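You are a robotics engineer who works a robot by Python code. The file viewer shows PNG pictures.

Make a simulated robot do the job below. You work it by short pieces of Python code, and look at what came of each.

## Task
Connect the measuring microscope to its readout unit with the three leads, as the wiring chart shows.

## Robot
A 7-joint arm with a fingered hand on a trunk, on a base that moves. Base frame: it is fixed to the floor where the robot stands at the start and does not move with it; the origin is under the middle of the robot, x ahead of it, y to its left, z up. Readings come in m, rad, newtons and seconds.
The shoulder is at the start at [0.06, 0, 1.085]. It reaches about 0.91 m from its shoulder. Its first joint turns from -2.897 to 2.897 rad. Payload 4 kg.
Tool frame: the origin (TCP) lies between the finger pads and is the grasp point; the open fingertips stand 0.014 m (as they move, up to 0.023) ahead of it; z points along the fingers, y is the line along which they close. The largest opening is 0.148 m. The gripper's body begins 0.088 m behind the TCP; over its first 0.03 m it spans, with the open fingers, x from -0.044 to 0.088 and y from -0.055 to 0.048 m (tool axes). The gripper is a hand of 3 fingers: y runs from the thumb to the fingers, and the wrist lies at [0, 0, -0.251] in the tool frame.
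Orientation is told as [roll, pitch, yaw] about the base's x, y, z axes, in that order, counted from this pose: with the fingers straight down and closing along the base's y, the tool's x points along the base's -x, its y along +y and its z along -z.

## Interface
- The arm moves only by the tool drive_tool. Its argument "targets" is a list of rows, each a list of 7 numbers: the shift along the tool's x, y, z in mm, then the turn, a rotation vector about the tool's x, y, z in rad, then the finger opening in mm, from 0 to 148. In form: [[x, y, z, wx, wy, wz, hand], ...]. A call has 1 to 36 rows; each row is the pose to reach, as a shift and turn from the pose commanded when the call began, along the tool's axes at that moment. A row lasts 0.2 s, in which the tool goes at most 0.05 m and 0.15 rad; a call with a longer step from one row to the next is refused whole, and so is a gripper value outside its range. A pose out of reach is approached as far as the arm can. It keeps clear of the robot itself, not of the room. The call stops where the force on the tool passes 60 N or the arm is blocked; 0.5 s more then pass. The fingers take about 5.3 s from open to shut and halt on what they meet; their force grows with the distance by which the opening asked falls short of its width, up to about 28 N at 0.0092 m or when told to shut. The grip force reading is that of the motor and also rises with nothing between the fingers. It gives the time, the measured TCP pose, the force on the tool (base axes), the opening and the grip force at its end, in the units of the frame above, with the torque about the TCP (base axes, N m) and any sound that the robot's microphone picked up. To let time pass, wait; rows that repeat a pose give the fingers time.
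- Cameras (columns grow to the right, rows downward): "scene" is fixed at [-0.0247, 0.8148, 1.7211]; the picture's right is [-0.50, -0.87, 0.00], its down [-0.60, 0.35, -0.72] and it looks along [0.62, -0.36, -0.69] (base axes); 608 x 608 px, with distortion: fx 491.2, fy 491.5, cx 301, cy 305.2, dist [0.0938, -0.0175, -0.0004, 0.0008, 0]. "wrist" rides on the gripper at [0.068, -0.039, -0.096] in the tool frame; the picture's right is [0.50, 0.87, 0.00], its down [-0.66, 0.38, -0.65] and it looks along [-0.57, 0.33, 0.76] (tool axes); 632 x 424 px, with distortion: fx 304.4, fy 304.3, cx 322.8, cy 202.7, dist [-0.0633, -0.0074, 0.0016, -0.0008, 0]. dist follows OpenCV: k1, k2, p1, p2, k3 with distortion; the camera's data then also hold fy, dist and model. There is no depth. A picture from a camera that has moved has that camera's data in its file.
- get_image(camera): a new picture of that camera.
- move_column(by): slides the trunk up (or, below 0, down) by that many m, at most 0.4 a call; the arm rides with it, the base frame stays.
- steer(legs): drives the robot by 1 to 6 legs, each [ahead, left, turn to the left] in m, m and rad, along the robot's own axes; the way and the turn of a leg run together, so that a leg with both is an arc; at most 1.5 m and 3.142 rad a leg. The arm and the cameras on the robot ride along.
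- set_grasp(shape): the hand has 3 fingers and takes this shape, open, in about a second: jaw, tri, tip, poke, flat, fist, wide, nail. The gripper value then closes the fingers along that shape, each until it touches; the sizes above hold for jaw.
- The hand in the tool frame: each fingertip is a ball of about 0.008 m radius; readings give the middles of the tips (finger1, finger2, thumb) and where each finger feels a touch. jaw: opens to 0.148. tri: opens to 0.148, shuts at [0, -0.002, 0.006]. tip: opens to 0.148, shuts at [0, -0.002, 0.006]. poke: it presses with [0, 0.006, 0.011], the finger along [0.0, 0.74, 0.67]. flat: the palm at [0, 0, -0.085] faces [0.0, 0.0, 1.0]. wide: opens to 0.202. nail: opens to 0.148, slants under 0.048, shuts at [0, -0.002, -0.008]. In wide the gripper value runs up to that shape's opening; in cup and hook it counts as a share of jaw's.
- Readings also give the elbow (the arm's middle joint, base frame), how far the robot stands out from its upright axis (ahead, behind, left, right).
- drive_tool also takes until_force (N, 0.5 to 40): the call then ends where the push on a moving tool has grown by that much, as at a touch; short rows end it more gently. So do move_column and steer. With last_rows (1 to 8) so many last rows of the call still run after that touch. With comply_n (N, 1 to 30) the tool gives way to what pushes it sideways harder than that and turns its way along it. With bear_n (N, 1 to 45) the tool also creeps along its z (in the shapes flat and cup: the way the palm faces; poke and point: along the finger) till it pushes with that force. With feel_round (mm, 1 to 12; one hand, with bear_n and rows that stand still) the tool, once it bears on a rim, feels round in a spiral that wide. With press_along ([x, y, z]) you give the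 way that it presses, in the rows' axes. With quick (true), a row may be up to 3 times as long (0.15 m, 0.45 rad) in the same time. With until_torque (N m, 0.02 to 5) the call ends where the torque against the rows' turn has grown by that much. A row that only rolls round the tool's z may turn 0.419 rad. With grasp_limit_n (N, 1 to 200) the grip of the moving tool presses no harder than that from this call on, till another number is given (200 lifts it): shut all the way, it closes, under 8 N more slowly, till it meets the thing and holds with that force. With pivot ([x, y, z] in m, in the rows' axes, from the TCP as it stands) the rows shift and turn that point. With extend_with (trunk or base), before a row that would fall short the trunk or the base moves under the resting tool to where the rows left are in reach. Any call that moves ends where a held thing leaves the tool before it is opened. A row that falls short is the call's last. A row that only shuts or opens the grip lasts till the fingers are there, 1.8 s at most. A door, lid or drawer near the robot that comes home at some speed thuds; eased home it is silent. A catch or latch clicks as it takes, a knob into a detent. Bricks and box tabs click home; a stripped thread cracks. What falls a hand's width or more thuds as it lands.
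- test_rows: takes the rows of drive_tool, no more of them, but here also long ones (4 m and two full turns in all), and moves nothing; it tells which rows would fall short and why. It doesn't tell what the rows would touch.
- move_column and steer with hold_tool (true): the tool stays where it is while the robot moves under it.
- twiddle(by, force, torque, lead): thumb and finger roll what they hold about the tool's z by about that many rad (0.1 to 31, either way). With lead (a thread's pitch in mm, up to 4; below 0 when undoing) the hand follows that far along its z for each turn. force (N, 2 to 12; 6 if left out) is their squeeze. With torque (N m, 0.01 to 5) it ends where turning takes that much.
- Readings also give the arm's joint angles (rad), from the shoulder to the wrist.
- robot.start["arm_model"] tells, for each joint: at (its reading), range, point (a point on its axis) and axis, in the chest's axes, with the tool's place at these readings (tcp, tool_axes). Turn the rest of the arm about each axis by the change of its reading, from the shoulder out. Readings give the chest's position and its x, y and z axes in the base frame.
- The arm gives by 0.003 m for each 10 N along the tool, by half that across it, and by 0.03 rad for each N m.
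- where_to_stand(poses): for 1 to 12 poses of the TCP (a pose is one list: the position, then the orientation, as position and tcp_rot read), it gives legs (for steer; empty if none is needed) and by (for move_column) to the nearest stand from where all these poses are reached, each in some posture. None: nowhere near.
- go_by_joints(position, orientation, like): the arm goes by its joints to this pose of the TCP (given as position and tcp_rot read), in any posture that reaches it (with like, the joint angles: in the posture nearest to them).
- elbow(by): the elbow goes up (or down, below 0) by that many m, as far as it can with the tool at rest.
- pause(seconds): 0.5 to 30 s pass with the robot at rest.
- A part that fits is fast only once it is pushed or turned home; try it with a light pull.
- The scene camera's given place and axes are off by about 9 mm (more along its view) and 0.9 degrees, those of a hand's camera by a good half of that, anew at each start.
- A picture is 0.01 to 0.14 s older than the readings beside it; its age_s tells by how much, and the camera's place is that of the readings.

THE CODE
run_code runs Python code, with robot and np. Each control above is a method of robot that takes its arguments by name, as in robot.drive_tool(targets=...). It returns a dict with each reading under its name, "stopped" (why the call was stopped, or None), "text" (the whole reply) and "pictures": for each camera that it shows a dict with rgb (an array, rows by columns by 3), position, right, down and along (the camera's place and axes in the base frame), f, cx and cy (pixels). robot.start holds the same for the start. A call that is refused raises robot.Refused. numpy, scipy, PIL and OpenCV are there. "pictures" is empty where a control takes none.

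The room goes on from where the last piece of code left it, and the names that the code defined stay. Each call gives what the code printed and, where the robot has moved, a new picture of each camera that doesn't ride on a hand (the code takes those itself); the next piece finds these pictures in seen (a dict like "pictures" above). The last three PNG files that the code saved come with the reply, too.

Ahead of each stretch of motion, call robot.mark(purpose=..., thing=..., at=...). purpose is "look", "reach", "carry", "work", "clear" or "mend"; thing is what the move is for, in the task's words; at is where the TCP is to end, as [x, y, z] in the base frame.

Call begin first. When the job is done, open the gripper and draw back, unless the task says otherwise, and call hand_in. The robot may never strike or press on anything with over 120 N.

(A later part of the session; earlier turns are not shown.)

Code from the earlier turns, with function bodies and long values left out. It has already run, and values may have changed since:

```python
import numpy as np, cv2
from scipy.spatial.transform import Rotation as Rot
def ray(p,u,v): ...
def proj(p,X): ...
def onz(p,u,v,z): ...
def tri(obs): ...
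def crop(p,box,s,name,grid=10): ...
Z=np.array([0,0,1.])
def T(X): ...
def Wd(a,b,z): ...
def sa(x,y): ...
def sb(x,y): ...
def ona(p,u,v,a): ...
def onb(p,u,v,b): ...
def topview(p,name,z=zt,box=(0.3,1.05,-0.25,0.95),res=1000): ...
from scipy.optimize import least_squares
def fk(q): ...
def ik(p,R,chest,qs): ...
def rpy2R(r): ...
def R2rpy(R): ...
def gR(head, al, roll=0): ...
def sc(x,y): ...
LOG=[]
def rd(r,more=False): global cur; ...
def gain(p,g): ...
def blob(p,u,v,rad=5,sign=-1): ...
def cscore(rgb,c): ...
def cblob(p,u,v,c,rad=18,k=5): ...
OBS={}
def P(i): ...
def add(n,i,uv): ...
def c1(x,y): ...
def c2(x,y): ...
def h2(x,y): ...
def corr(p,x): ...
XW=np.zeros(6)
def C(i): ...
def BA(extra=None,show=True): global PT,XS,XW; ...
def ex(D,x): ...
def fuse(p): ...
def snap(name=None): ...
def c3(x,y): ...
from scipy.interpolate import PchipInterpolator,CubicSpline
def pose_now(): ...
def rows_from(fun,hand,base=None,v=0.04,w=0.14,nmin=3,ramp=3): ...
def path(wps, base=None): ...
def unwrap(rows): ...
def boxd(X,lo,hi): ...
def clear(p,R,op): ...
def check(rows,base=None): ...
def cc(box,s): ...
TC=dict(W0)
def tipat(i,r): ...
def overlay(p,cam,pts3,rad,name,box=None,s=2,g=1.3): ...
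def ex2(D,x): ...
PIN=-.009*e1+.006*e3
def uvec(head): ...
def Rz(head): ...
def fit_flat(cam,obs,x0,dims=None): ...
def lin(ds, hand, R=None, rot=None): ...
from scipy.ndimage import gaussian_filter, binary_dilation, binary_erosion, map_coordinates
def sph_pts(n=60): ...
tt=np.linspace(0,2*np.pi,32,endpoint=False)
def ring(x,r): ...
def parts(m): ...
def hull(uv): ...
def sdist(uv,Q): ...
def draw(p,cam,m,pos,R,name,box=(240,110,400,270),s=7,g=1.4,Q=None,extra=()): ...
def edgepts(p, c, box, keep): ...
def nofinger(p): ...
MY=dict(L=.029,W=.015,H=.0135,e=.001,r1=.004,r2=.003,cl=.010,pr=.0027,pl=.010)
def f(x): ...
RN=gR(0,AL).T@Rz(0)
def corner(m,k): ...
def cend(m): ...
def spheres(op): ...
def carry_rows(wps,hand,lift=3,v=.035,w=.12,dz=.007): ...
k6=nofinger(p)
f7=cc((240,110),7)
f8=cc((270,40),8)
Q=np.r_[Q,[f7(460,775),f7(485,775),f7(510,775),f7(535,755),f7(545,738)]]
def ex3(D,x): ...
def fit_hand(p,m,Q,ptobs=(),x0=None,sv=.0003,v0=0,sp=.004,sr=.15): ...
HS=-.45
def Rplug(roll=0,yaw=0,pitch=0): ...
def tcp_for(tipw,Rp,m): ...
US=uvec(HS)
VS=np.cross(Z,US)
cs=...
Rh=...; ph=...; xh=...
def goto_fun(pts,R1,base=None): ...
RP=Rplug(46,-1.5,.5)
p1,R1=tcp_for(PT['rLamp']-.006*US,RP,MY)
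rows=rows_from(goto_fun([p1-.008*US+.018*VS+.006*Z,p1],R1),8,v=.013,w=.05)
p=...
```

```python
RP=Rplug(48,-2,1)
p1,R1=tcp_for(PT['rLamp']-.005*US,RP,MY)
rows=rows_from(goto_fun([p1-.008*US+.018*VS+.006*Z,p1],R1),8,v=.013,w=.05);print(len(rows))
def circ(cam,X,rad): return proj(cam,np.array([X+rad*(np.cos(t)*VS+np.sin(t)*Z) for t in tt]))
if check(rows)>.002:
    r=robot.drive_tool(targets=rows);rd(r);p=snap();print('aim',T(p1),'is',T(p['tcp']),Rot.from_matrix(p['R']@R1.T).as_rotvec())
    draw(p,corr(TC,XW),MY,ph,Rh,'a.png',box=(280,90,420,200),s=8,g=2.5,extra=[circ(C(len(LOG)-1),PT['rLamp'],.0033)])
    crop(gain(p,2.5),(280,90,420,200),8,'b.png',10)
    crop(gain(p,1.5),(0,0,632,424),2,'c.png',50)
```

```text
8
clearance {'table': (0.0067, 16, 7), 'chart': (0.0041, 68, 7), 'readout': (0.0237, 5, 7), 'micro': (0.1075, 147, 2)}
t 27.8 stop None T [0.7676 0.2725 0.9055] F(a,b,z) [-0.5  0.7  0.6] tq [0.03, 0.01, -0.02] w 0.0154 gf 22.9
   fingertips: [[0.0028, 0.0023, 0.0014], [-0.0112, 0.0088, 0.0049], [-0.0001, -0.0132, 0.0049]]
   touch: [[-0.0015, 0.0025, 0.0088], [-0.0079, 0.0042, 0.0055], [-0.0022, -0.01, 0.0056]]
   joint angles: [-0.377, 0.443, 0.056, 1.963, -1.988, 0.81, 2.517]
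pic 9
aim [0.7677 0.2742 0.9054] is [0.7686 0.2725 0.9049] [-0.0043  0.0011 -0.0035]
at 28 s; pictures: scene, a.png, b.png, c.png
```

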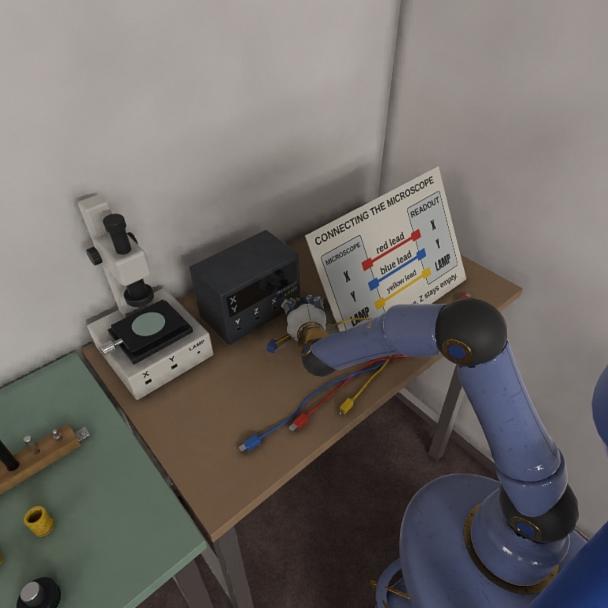

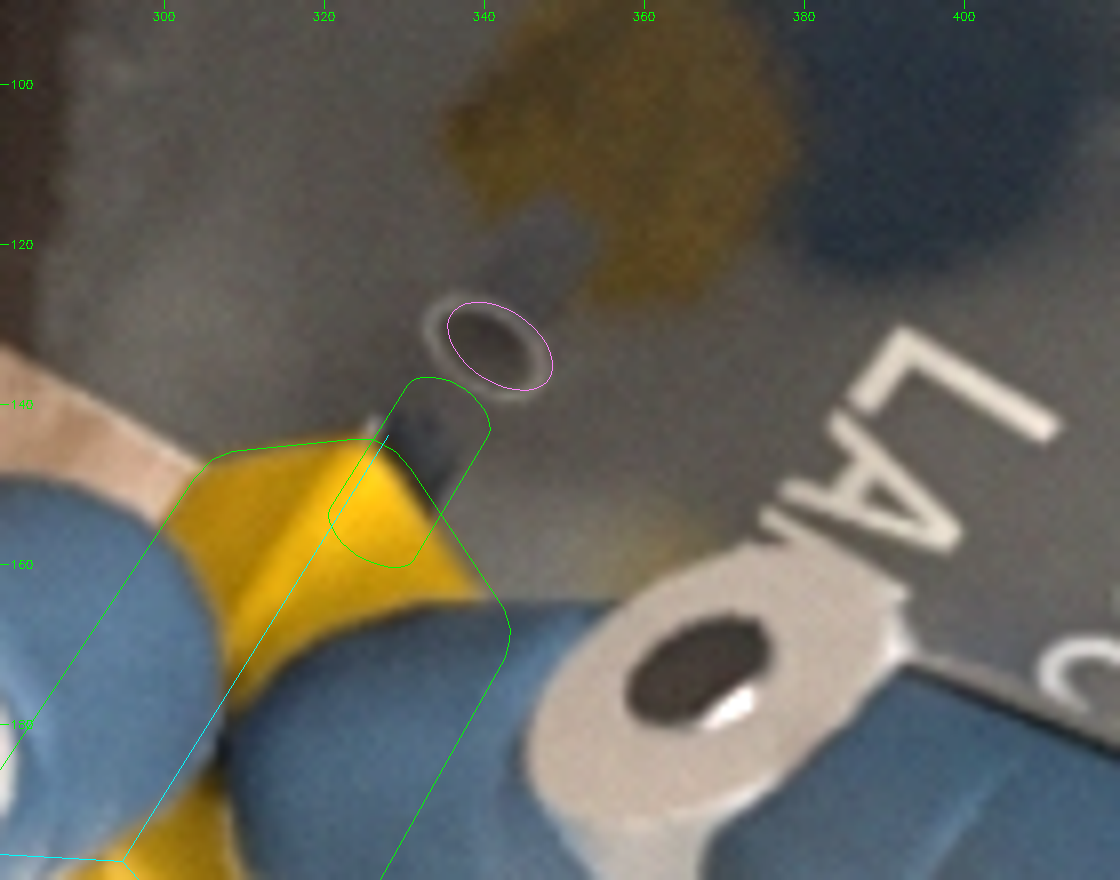

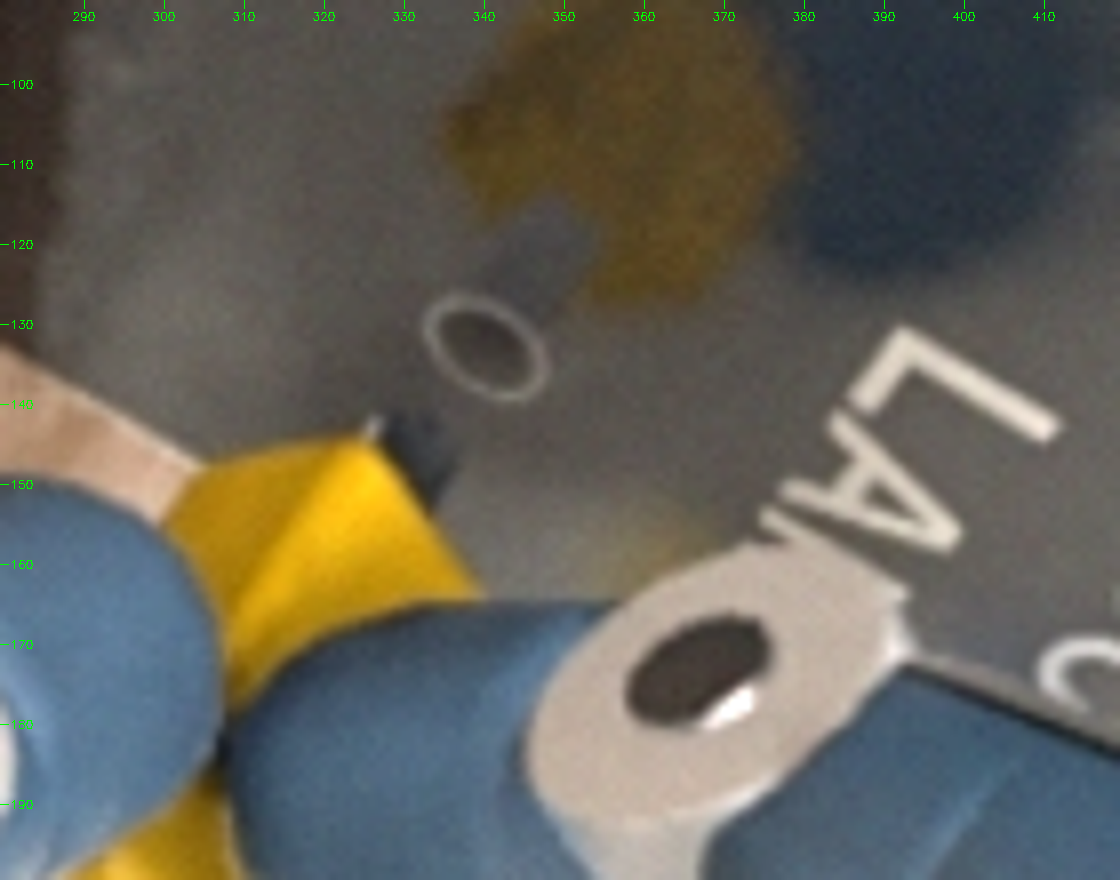

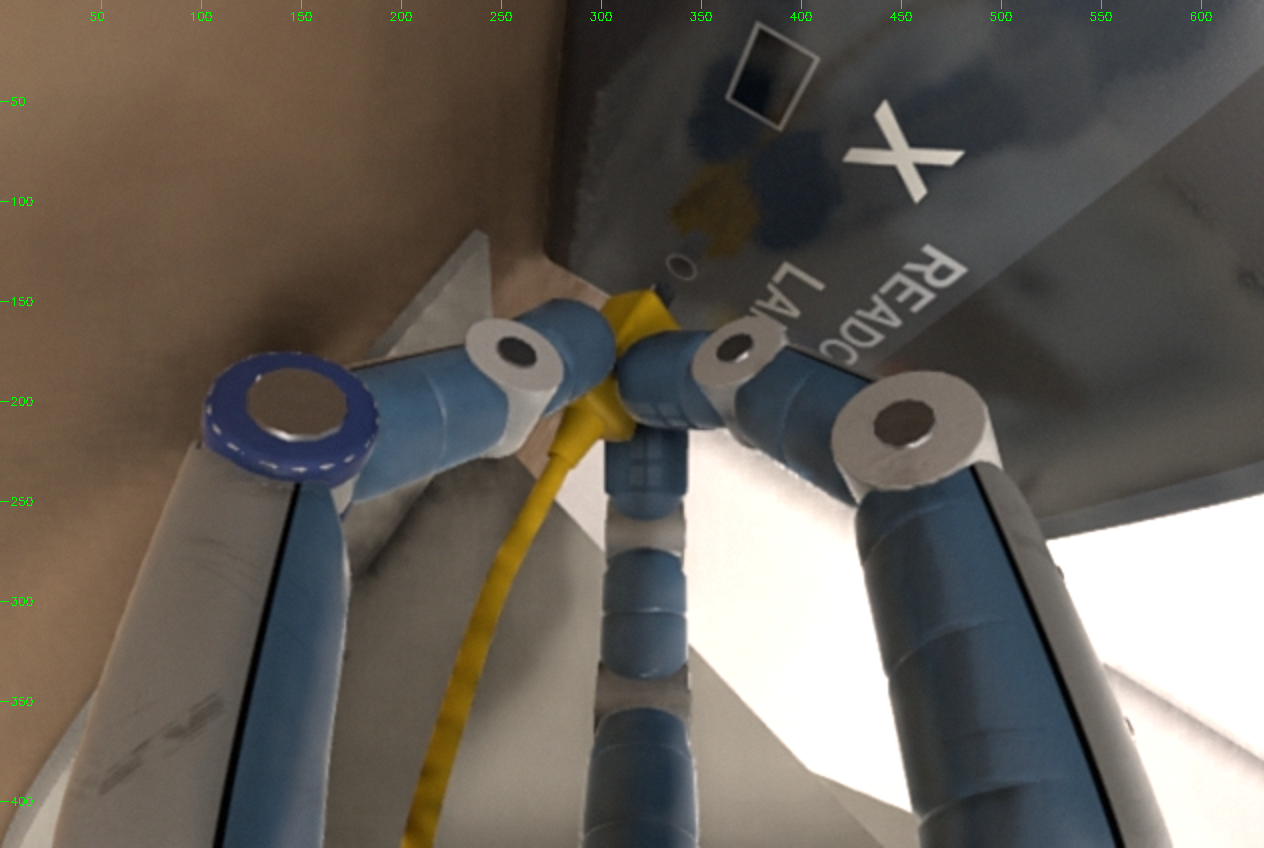

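```python
f9=cc((280,90),8)
add('rLamp',9,f9(487,348));add('qX',9,h2(904,153));add('rX',9,h2(773.5,78))
add('qL',9,f9(902,325));add('qL',8,f8(879,703))
BA(ex3,show=False)
for n in('rLamp','rX','qX','qL'): print(n,T(PT[n]),{i:(proj(C(i),PT[n])[0]-uv).round(1).tolist() for i,uv in OBS[n].items()})
def locate(i,sd=.0006):
    # TCP place refined by the panel's marks seen in picture i
    ns=[n for n in OBS if i in OBS[n] and n in PT]
    def f(x):
        c=C(i);c['position']=c['position']+x
        return np.r_[((proj(c,np.array([PT[n] for n in ns]))-[OBS[n][i] for n in ns])/.3).ravel(),x/sd]
    s=least_squares(f,np.zeros(3),x_scale=.001);print('locate',T(s.x)*1000,s.fun.round(1));return LOG[i]['tcp']+s.x
p=LOG[9];tc=locate(9)
k6=nofinger(p);Q=edgepts(p,'y',(250,138,365,245),lambda u,v:k6(u,v) and v-.5*u<86 and v>141 and not(u>305 and 175<v<215))
w=gaussian_filter(p['rgb'].astype(float),(.8,.8,0));sc_=cv2.resize((w[...,1]-w[...,2])[70:140,320:400],None,fx=12,fy=12,interpolation=cv2.INTER_CUBIC)
ph,Rh,xh=fit_hand(p,MY,Q,x0=xh,sp=.001,sr=.025)
def mirror(X,S): return X-2*np.outer((X-S)@US,US)
cam=C(9);cam['position']=cam['position']+tc-p['tcp']
Xs=[(X@Rh.T+ph)@p['R'].T+tc for X in parts(MY)]
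draw(p,corr(TC,XW),MY,ph,Rh,'a.png',box=(260,70,420,240),s=7,g=2.5,Q=Q,extra=[circ(cam,PT['rLamp'],.0033)]+[hull(proj(cam,mirror(Xs[j],PT['rLamp']))) for j in(0,2)])
crop(gain(p,3.2),(310,70,400,165),12,'b.png',10)
tip=tc+p['R']@(ph+Rh[:,0]*(MY['L']/2+MY['pl']));print('tip-hole',T(tip-PT['rLamp'])*1000,T(p['R']@Rh[:,0]))
```

```text
XW [-0.0022 -0.0082  0.0006  0.0022 -0.0024  0.008 ] sd [0.0014 0.0016 0.0015 0.0003 0.0005 0.0006]
XS [-0.0017 -0.0085  0.0133  0.0034  0.0076 -0.0051] cost 20.994264589781586 255
rLamp [0.805  0.2649 0.8977] {1: [-0.5, -0.2], 2: [0.2, -0.1], 8: [-0.4, -0.1], 9: [0.7, -0.2]}
rX [0.8055 0.3172 0.8981] {'s': [-0.2, 0.1], 1: [-0.5, -0.3], 2: [0.2, 0.0], 8: [-0.3, 0.3], 9: [0.8, -0.7]}
qX [0.8063 0.317  0.921 ] {8: [-0.5, -0.2], 2: [0.1, 0.1], 1: [-0.6, -0.4], 's': [0.1, 0.0], 9: [1.0, -0.4]}
qL [0.8066 0.2824 0.9161] {9: [0.7, -0.6], 8: [-0.4, 0.4]}
locate [0.1924 0.1951 0.1567] [-0.5 -0.3  0.5  0.4  0.1  0.4  0.1 -0.6  0.3  0.4  0.3]
shift mm [ 1.5  0.4 -1.2] roll,pitch(down+),yaw deg [1.7 6.9 2.3] sd [0.3 0.3 0.5] [1.1 1.  0.7] bias -1.23 cost 21.5 75 tip [32.8  1.4 -4.1]
tip-hole [-3.4596 -2.4639 -0.7151] [ 0.998  -0.0555 -0.0298]
at 28 s; pictures: a.png, b.png
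```

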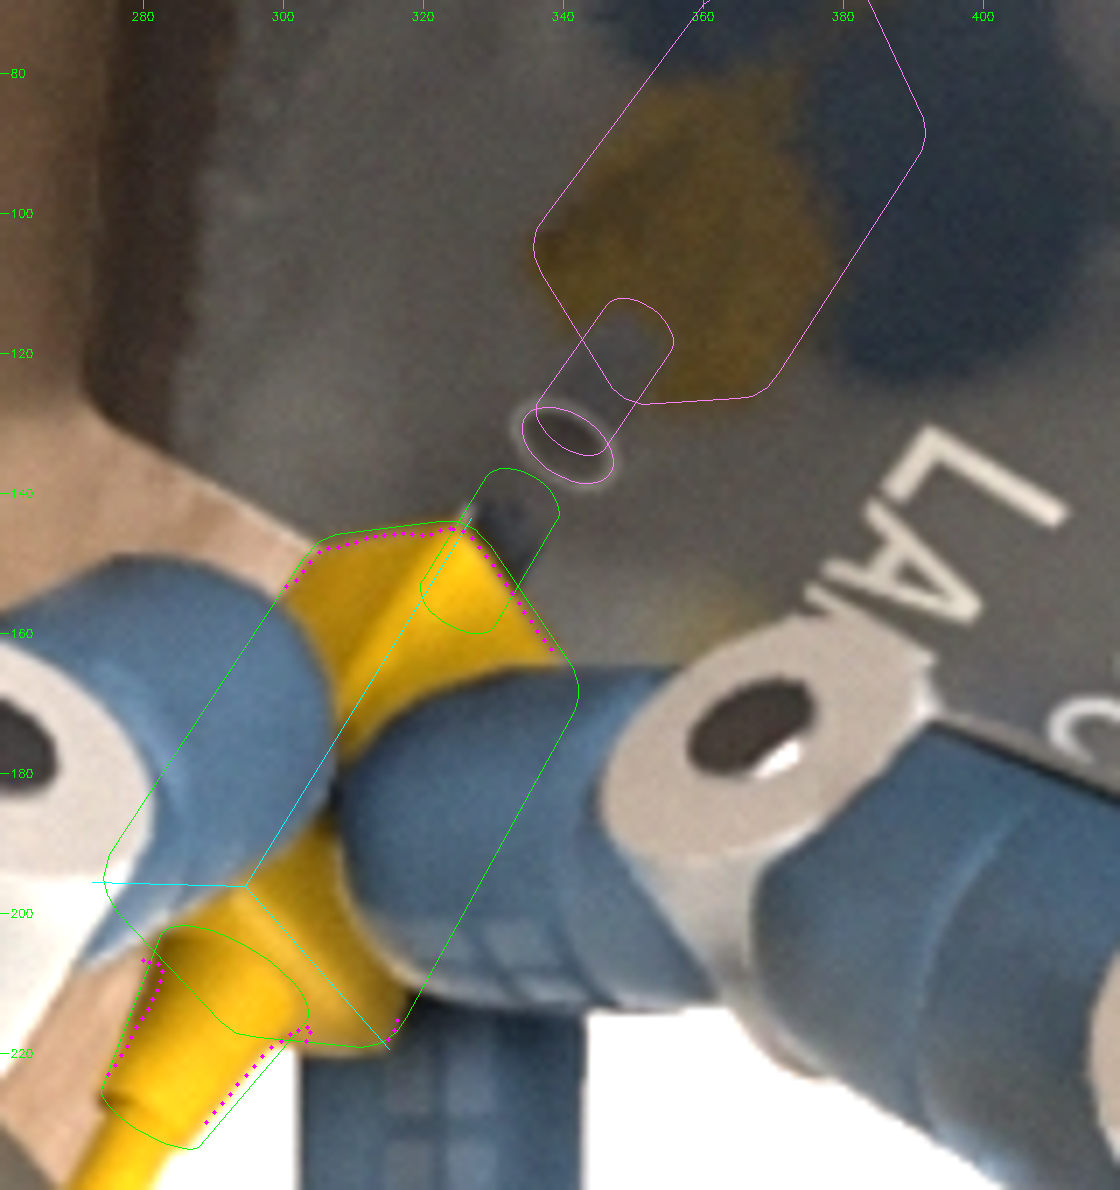

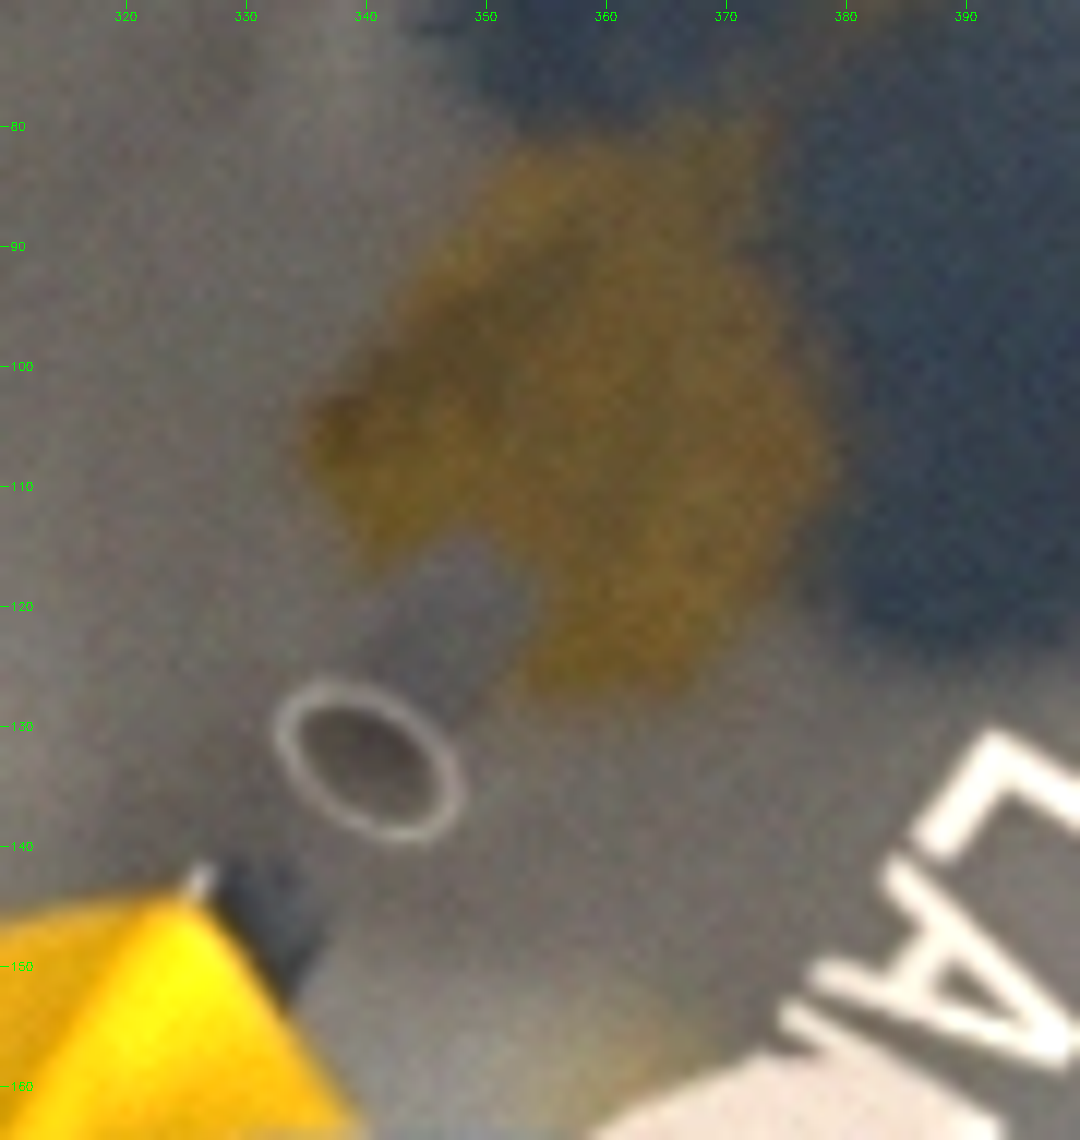

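```python
def insert_rows(S,RP,m,tc,R0_,backs,hand=8):
    rows=[]
    p1,R1=tcp_for(S-backs[0]*US,RP,m);e=Rot.from_matrix(R0_.T@R1).as_rotvec()
    rows.append([*(R0_.T@(p1-tc)*600),*(e*.6),hand])
    for bk in backs:
        p1,_=tcp_for(S-bk*US,RP,m);rows.append([*(R0_.T@(p1-tc)*1000),*e,hand])
    return [[float(x) for x in r] for r in rows]
def tipnow(S,m):
    p=LOG[-1];d=p['tcp']+p['R']@(ph+Rh[:,0]*(m['L']/2+m['pl']))-S;print('tip-hole',np.array([d@US,d@VS,d[2]]).round(4)*1000)
RP=Rplug(47.5,-1.7,1)
rows=insert_rows(PT['rLamp'],RP,MY,tc,p['R'],np.arange(.003,-.0151,-.001))
robot.mark(purpose='work',thing='push yellow plug home in readout LAMP socket',at=list(tcp_for(PT['rLamp']+.0095*US,RP,MY)[0]))
r=robot.drive_tool(targets=rows,until_force=12);rd(r,True);p=snap();tipnow(PT['rLamp'],MY)
draw(p,corr(TC,XW),MY,ph,Rh,'a.png',box=(260,70,420,240),s=7,g=2.2,extra=[circ(C(len(LOG)-1),PT['rLamp'],.0033)])
```

```text
t 32.1 stop stopped in row 19: the force on the tool changed by as much as was asked; the commanded pose now lies on the row's line, as far along as the tool got T [0.7772 0.2762 0.9064] F(a,b,z) [-2.7  2.6 -0.5] tq [-0.01, 0.05, 0.04] w 0.0161 gf 25.2
t: 32.1
position: [0.7146, 0.412, 0.9064]
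tcp_rot: [1.228, 0.112, -1.915]
ft_force: [-3.1, 2.1, -0.5]
torque: [-0.01, 0.05, 0.04]
grip_width: 0.0161
grip_force: 25.2
shape: jaw
fingertips: [[0.0028, 0.0023, 0.0014], [-0.0112, 0.0088, 0.0049], [-0.0001, -0.0132, 0.0049]]
touch: [[-0.0006, 0.0036, 0.0084], [-0.0087, 0.0042, 0.006], [-0.0022, -0.0102, 0.0052]]
joint angles: [-0.361, 0.45, 0.059, 1.943, -2.019, 0.775, 2.538]
elbow: [0.263, 0.379, 1.2011]
joints allow a turn about the tool's z of: [0.524, -6.283]
trunk travel left (down, up): [-0.35, 0.24]
robot x, y, heading: [0.0346, 0.3095, 0.007]
stands out: [0.692, 0.306, 0.339, 0.295]
chest position: [0.0386, 0.3102, 0.9148]
chest axes: [[1.0, 0.0031, 0.0001], [-0.0031, 1.0, -0.0002], [-0.0001, 0.0002, 1.0]]
stopped in row 19: the force on the tool changed by as much as was asked; the commanded pose now lies on the row's line, as far along as the tool got
pic 10
tip-hole [5.9 2.1 0.3]
at 32 s; pictures: scene, a.png
```

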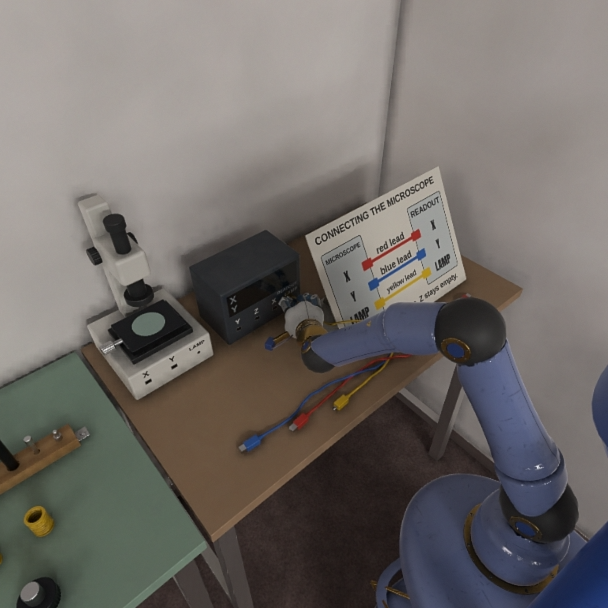

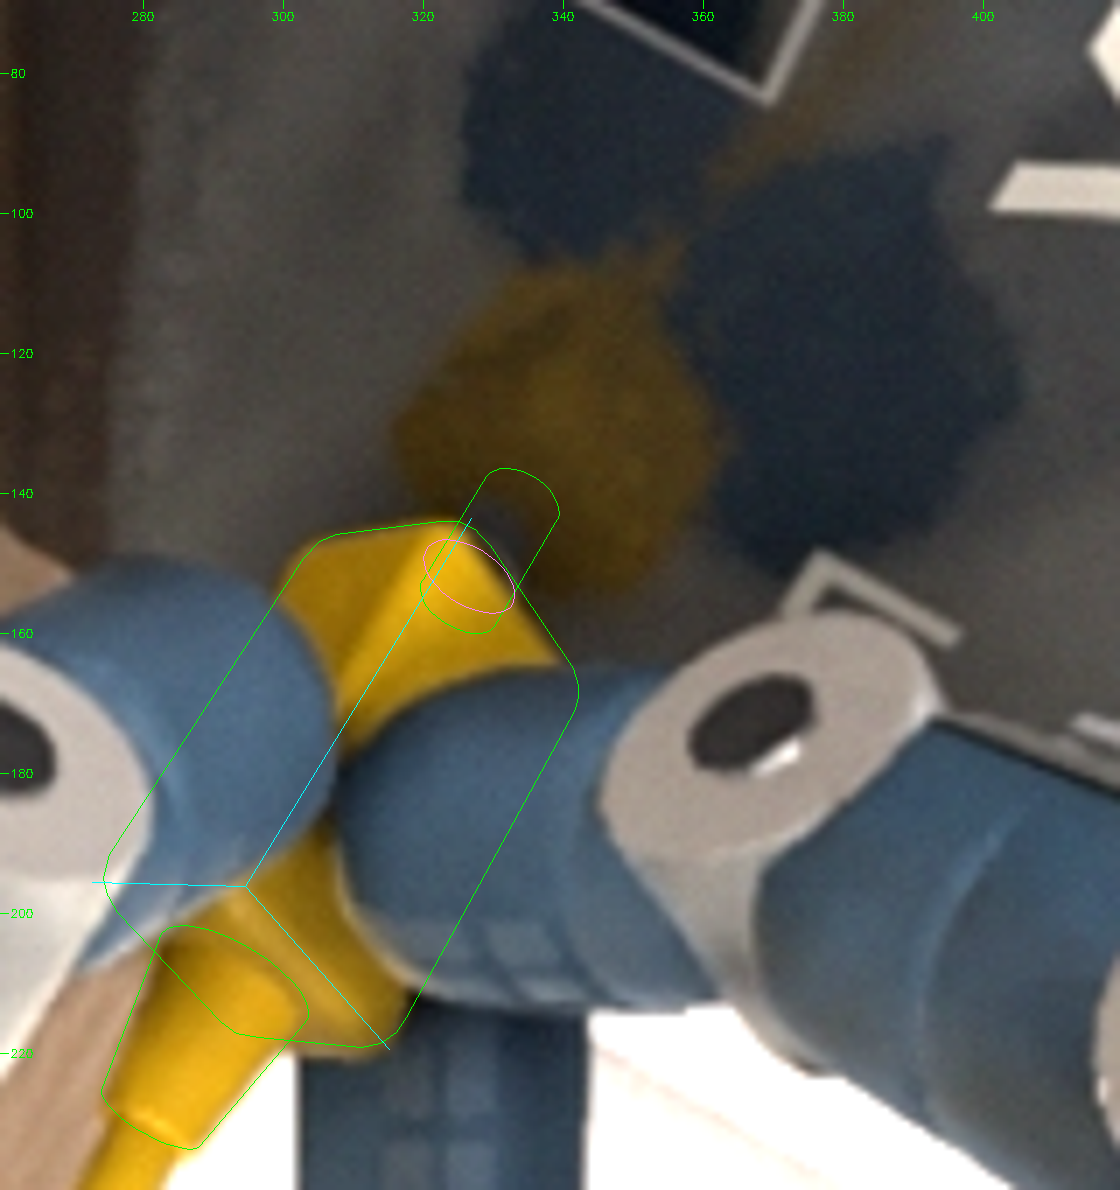

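```python
f10=cc((260,70),7)
add('qL',10,f10(818,549))
def mview(S,m,name='a.png',box=(260,70,420,240),s=7,g=2.5,loc=True,Q=None):
    i=len(LOG)-1;p=LOG[i];tc=locate(i) if loc else p['tcp'];cam=C(i);cam['position']=cam['position']+tc-p['tcp']
    Xs=[(X@Rh.T+ph)@p['R'].T+tc for X in parts(m)]
    hole=circ(cam,S,.0033) if 'pr' in m else proj(cam,np.array([S+a*.007*VS+b*.005*Z for a,b in((1,1),(1,-1),(-1,-1),(-1,1))]))
    draw(p,corr(TC,XW),m,ph,Rh,name,box=box,s=s,g=g,Q=Q,extra=[hole]+[hull(proj(cam,mirror(Xs[j],S))) for j in(0,2)])
    d=tc+p['R']@(ph+Rh[:,0]*(m['L']/2+m['pl']))-S
    print('tip-hole',(np.array([d@US,d@VS,d[2]])*1000).round(1),'roll,pitch,yaw',Rot.from_matrix(Rz(HS).T@p['R']@Rh).as_rotvec(degrees=True).round(1));return tc
add('qX',10,blob(LOG[10],*proj(C(10),PT['qX'])[0],8,1));print(OBS['qX'][10],proj(C(10),PT['qX']))
tc=mview(PT['rLamp'],MY)
crop(gain(p,1.5),(0,0,632,424),2,'c.png',50)
```

```text
(431.03724996801293, 96.63748027466198) [[430.5414  97.7618]]
locate [-0.1145 -0.3604  0.169 ] [-0.9 -0.6  1.2  0.9 -0.1 -0.6  0.3]
tip-hole [5.7 1.7 0.5] roll,pitch,yaw [-47.4   1.9  -0.7]
at 32 s; pictures: a.png, c.png
```

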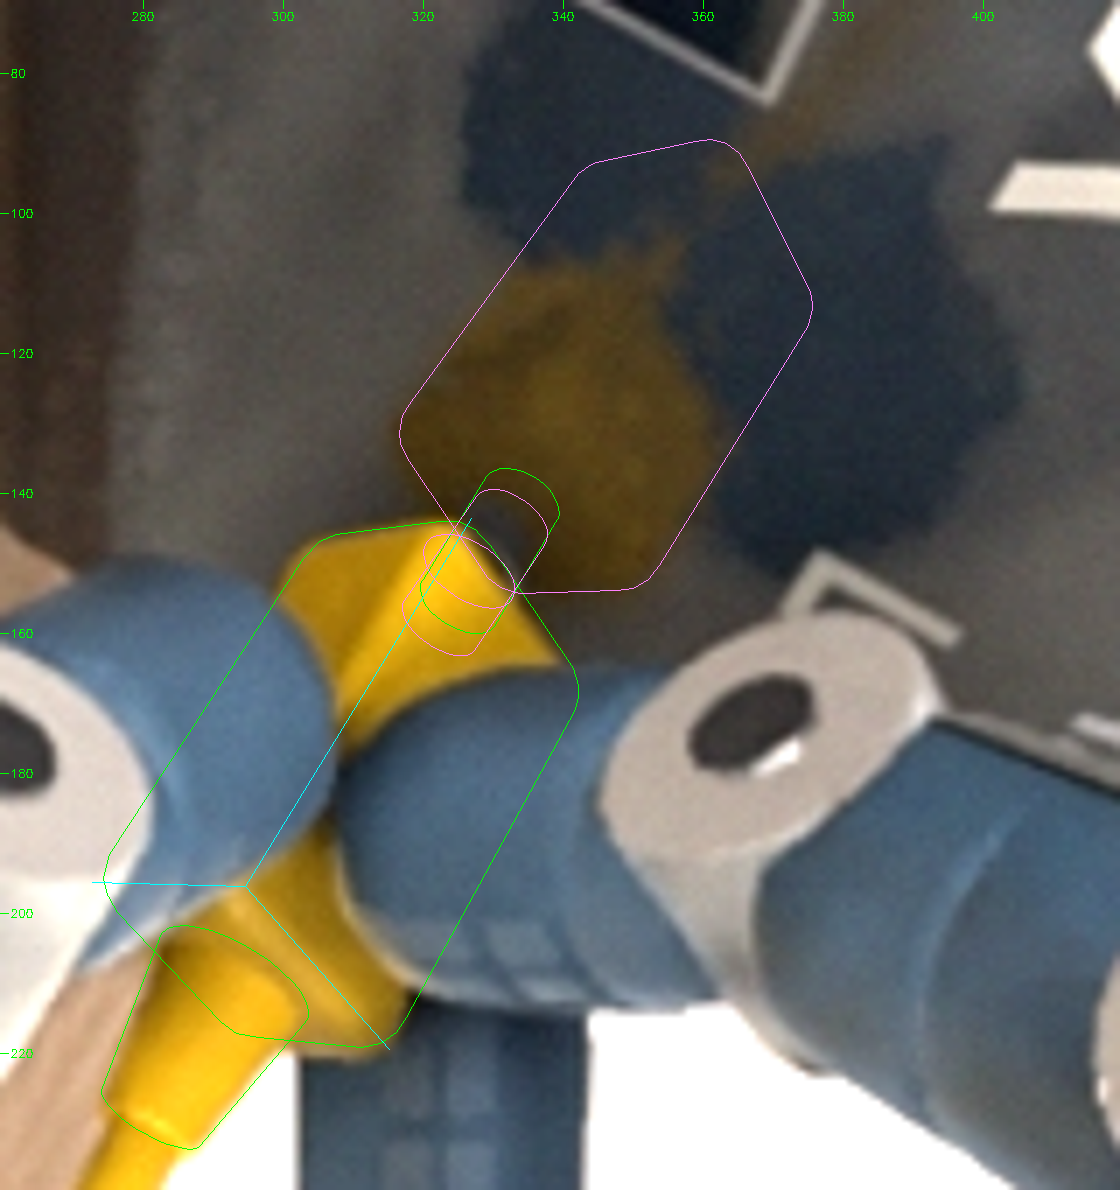

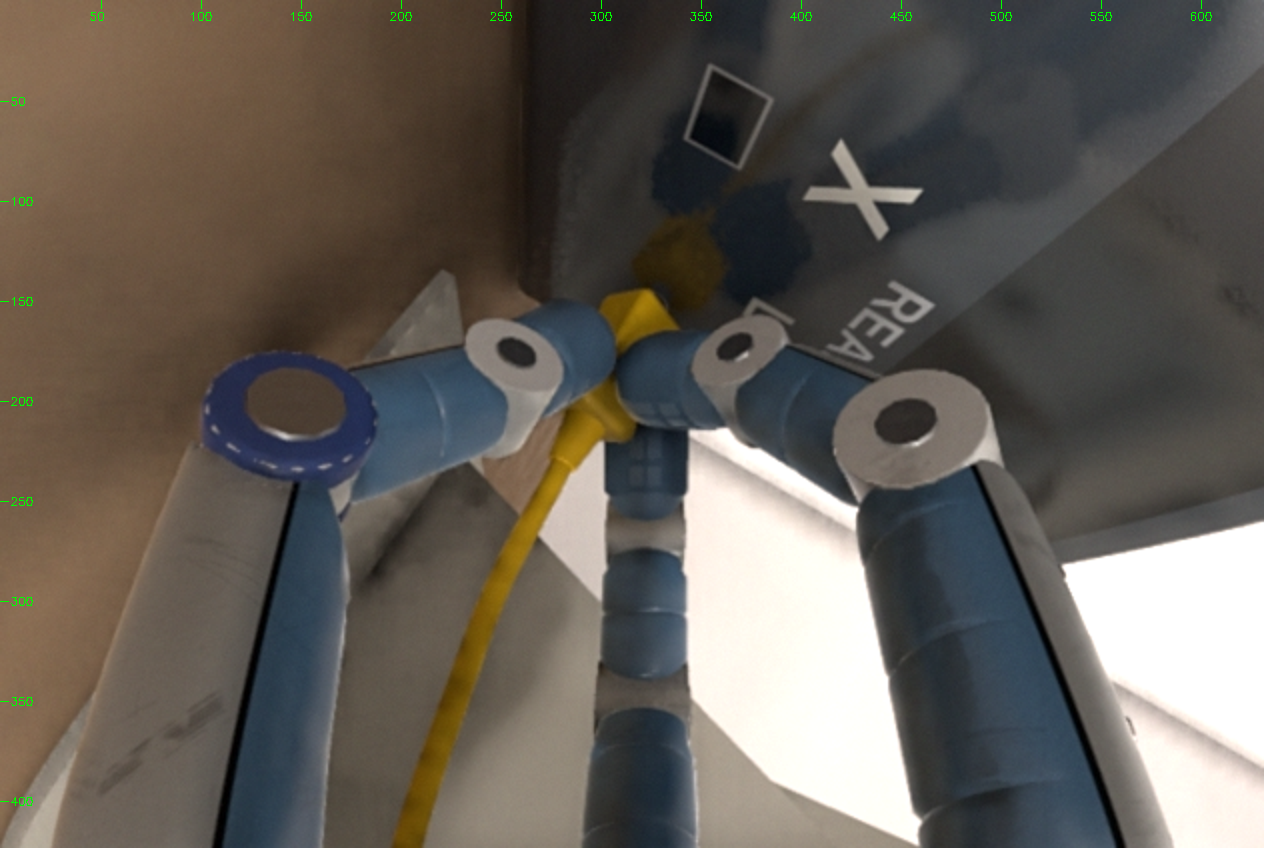

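```python
def ax(ds,hand=8,lat=(0,0)):
    R=pose_now()[1]
    return [[float(x) for x in[*(R.T@(d*US+lat[0]*VS+lat[1]*Z)),0,0,0,hand[i] if np.ndim(hand) else hand]] for i,d in enumerate(ds)]
r=robot.drive_tool(targets=ax(np.arange(1.5,15.1,1.2),8,(.3,0)),until_force=20);rd(r,True);p=snap()
def auto(names,i=None):
    i=len(LOG)-1 if i is None else i
    for n in names:
        uv=proj(C(i),PT[n])[0];b=blob(LOG[i],*uv,8,1);add(n,i,b);print(n,uv,b)
auto(['qX']);tc=mview(PT['rLamp'],MY)
```

```text
t 35.0 stop None T [0.7922 0.2813 0.9061] F(a,b,z) [-2.5  9.2 -5.2] tq [0.06, 0.09, -0.14] w 0.0138 gf 27.2
t: 35.0
position: [0.7284, 0.4197, 0.9061]
tcp_rot: [1.226, 0.113, -1.911]
ft_force: [-4.1, 8.6, -5.2]
torque: [0.06, 0.09, -0.14]
grip_width: 0.0138
grip_force: 27.2
shape: jaw
fingertips: [[-0.0112, -0.0074, -0.0136], [0.0044, 0.0045, -0.0025], [-0.0002, -0.0077, 0.0013]]
touch: [-, -, [-0.0032, -0.0062, 0.0043]]
joint angles: [-0.36, 0.483, 0.061, 1.887, -1.998, 0.761, 2.506]
elbow: [0.2761, 0.3821, 1.1957]
joints allow a turn about the tool's z of: [0.524, -6.283]
trunk travel left (down, up): [-0.35, 0.24]
robot x, y, heading: [0.0346, 0.3097, 0.007]
stands out: [0.703, 0.306, 0.341, 0.295]
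chest position: [0.0401, 0.3111, 0.9156]
chest axes: [[1.0, 0.0042, -0.0004], [-0.0042, 1.0, -0.0012], [0.0004, 0.0012, 1.0]]
heard: snap
pic 11
qX [407.8351 142.7198] (np.float64(410.6734051660971), np.float64(143.2000493625292))
locate [-0.1398 -0.2607 -0.7536] [-0.2 -0.  -0.2 -0.5 -1.3]
tip-hole [21.2  6.9 -0.9] roll,pitch,yaw [-47.3   1.9  -0.4]
at 35 s; pictures: scene, a.png
```

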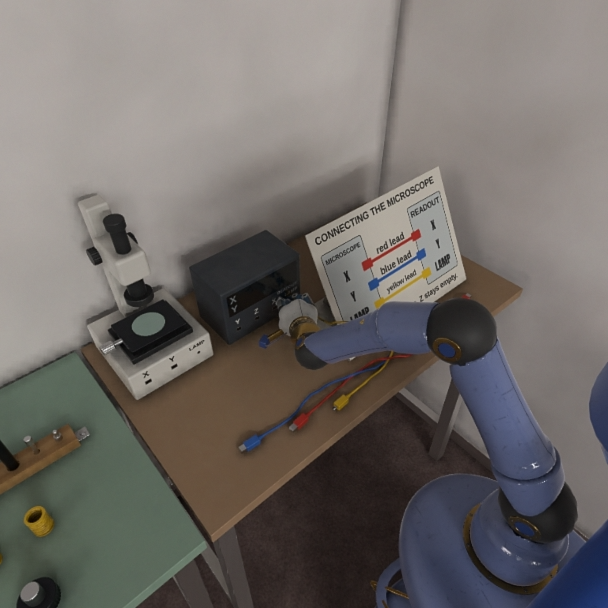

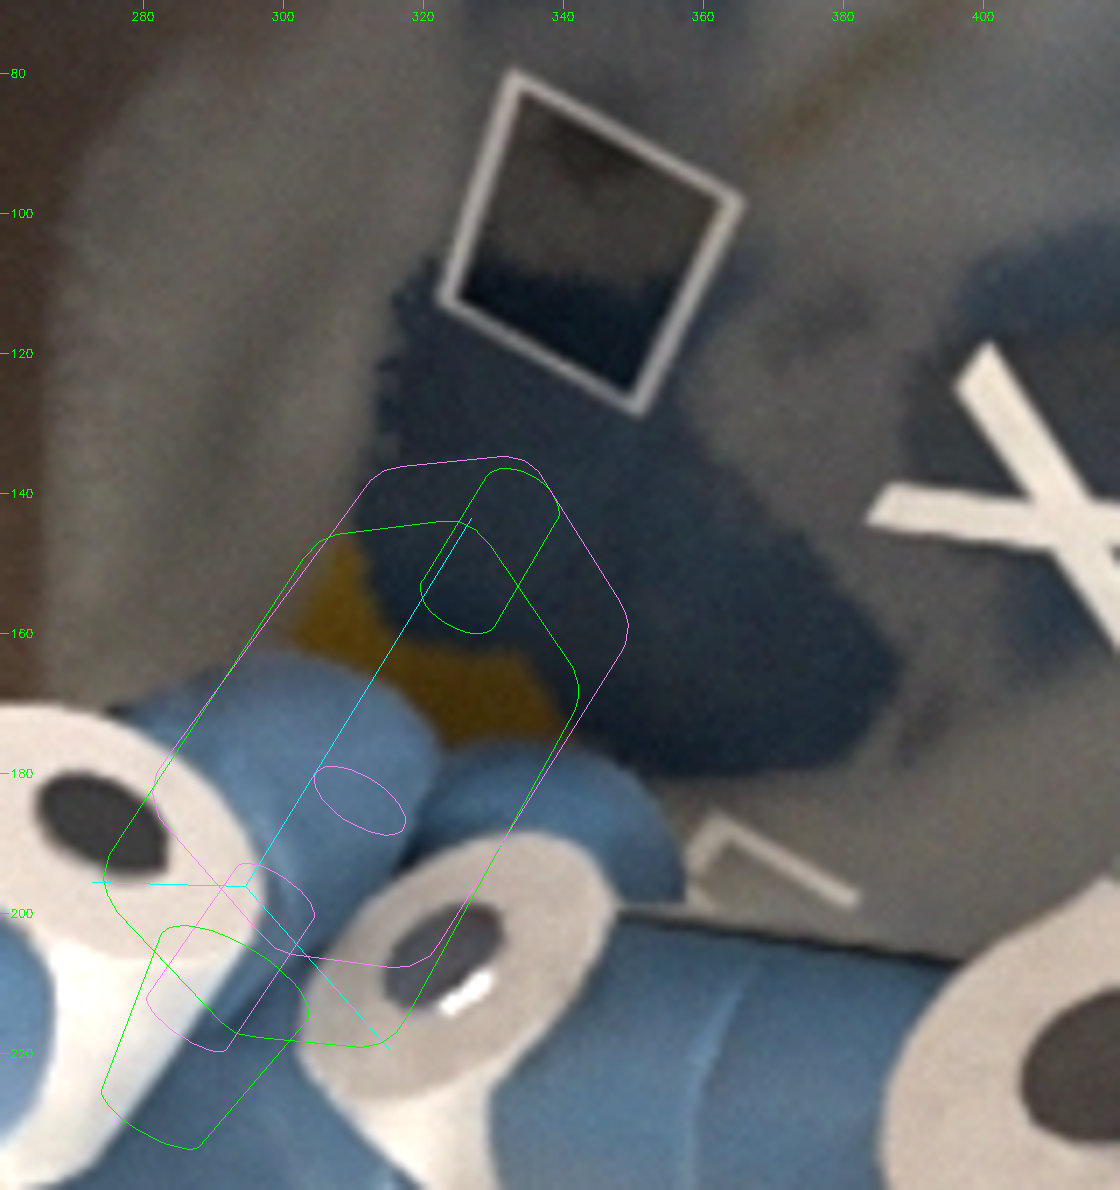

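```python
crop(gain(p,1.6),(0,0,632,424),2,'c.png',50)
Rp_=Rplug(47.4,0,0);pp_=PT['rLamp']-.015*US
draw(p,C(11),MY,pp_,Rp_,'a.png',box=(200,130,400,330),s=5,g=2)
crop(seen['scene'],(230,260,430,430),5,'b.png',20)
for t in r['fingertips']+[[-0.0032, -0.0062, 0.0043]]: print((Rp_.T@(tc+p['R']@np.array(t)-pp_)*1000).round(1))
print(Rp_.T@np.array(r['ft_force']))
```

```text
[-15.6   6.7  12.6]
[ 4.2  3.8 23. ]
[ 2.2 11.8 12.3]
[3.6 8.9 9.2]
[-2.5523 10.0408  3.2369]
at 35 s; pictures: c.png, a.png, b.png
```

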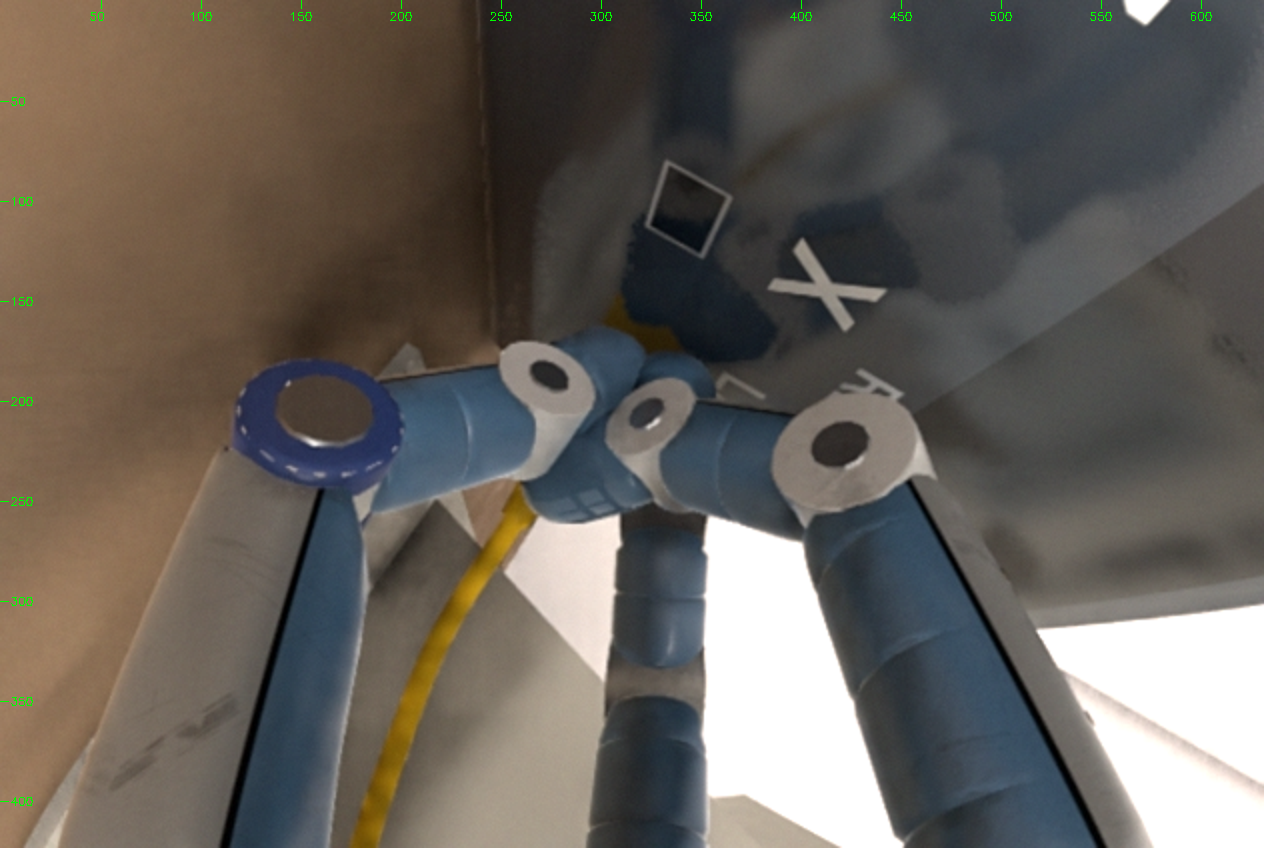

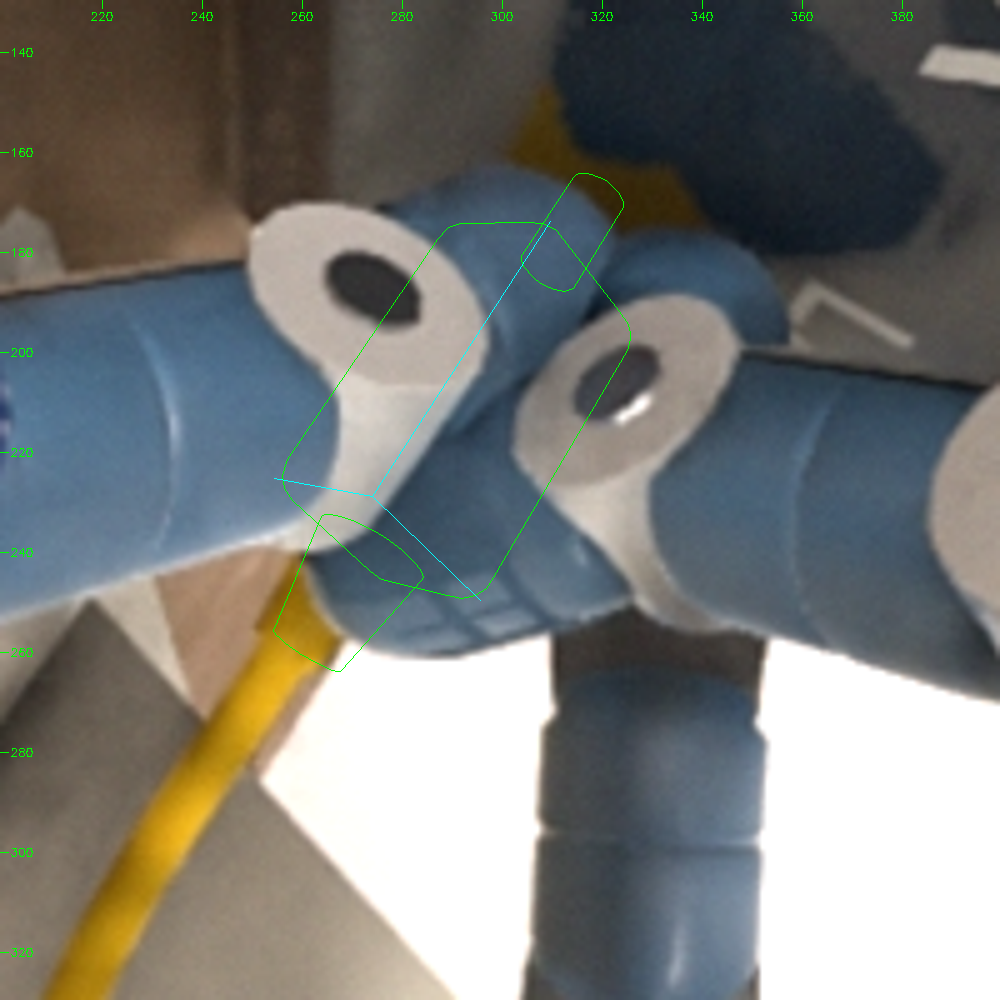

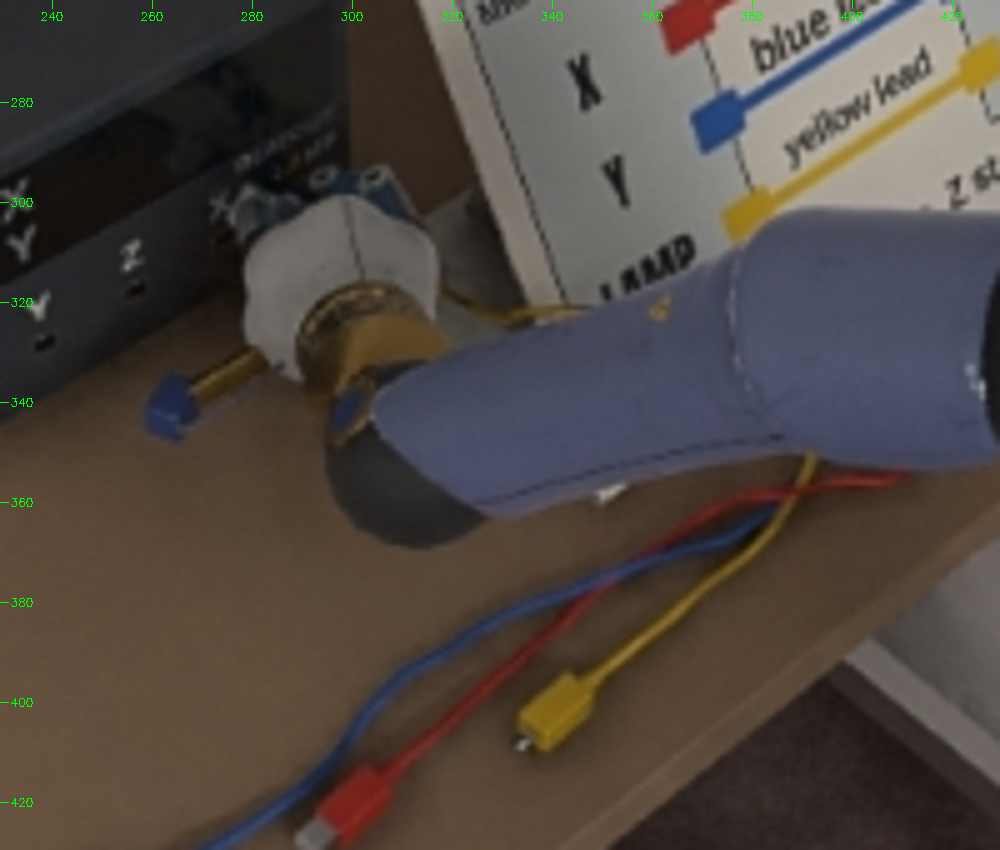

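```python
robot.mark(purpose='clear',thing='yellow plug in readout LAMP socket',at=list(Wd(.755,.305,.915)))
ds=[(-1,5,1),(-3,11,3),(-8,17,5),(-16,21,7),(-25,24,8),(-33,26,9),(-37,27,9)]
rows=lin(ds,[8,8,12,18,24,30,31]);check(rows)
r=robot.drive_tool(targets=rows);rd(r);p=snap();i=len(LOG)-1
crop(gain(p,1.6),(0,0,632,424),2,'c.png',50)
def seated(S,m,roll,name='a.png',g=2.2):
    i=len(LOG)-1;Rp_=Rplug(roll,0,0);pp_=S-m['L']/2*US;u,v=proj(C(i),pp_)[0].astype(int);u=np.clip(u,70,560);v=np.clip(v,70,350)
    draw(LOG[i],C(i),m,pp_,Rp_,name,box=(u-70,v-70,u+70,v+70),s=8,g=g,extra=[hull(proj(C(i),mirror(parts(m)[0]@Rp_.T+pp_,S)))])
seated(PT['rLamp'],MY,47.4)
```

```text
clearance {'table': (0.0084, 16, 0), 'chart': (0.0192, 70, 0), 'readout': (-0.0007, 5, 0), 'micro': (0.0901, 147, 2)}
t 37.0 stop None T [0.7562 0.303  0.9146] F(a,b,z) [0.2 0.2 0.6] tq [-0.01, 0.0, -0.02] w 0.0303 gf 0.0
   fingertips: [[0.0203, 0.0105, 0.0062], [-0.0196, 0.0122, 0.0063], [0.0002, -0.0224, 0.0062]]
   joint angles: [-0.408, 0.407, 0.089, 1.988, -1.951, 0.833, 2.51]
pic 12
at 37 s; pictures: scene, c.png, a.png
```

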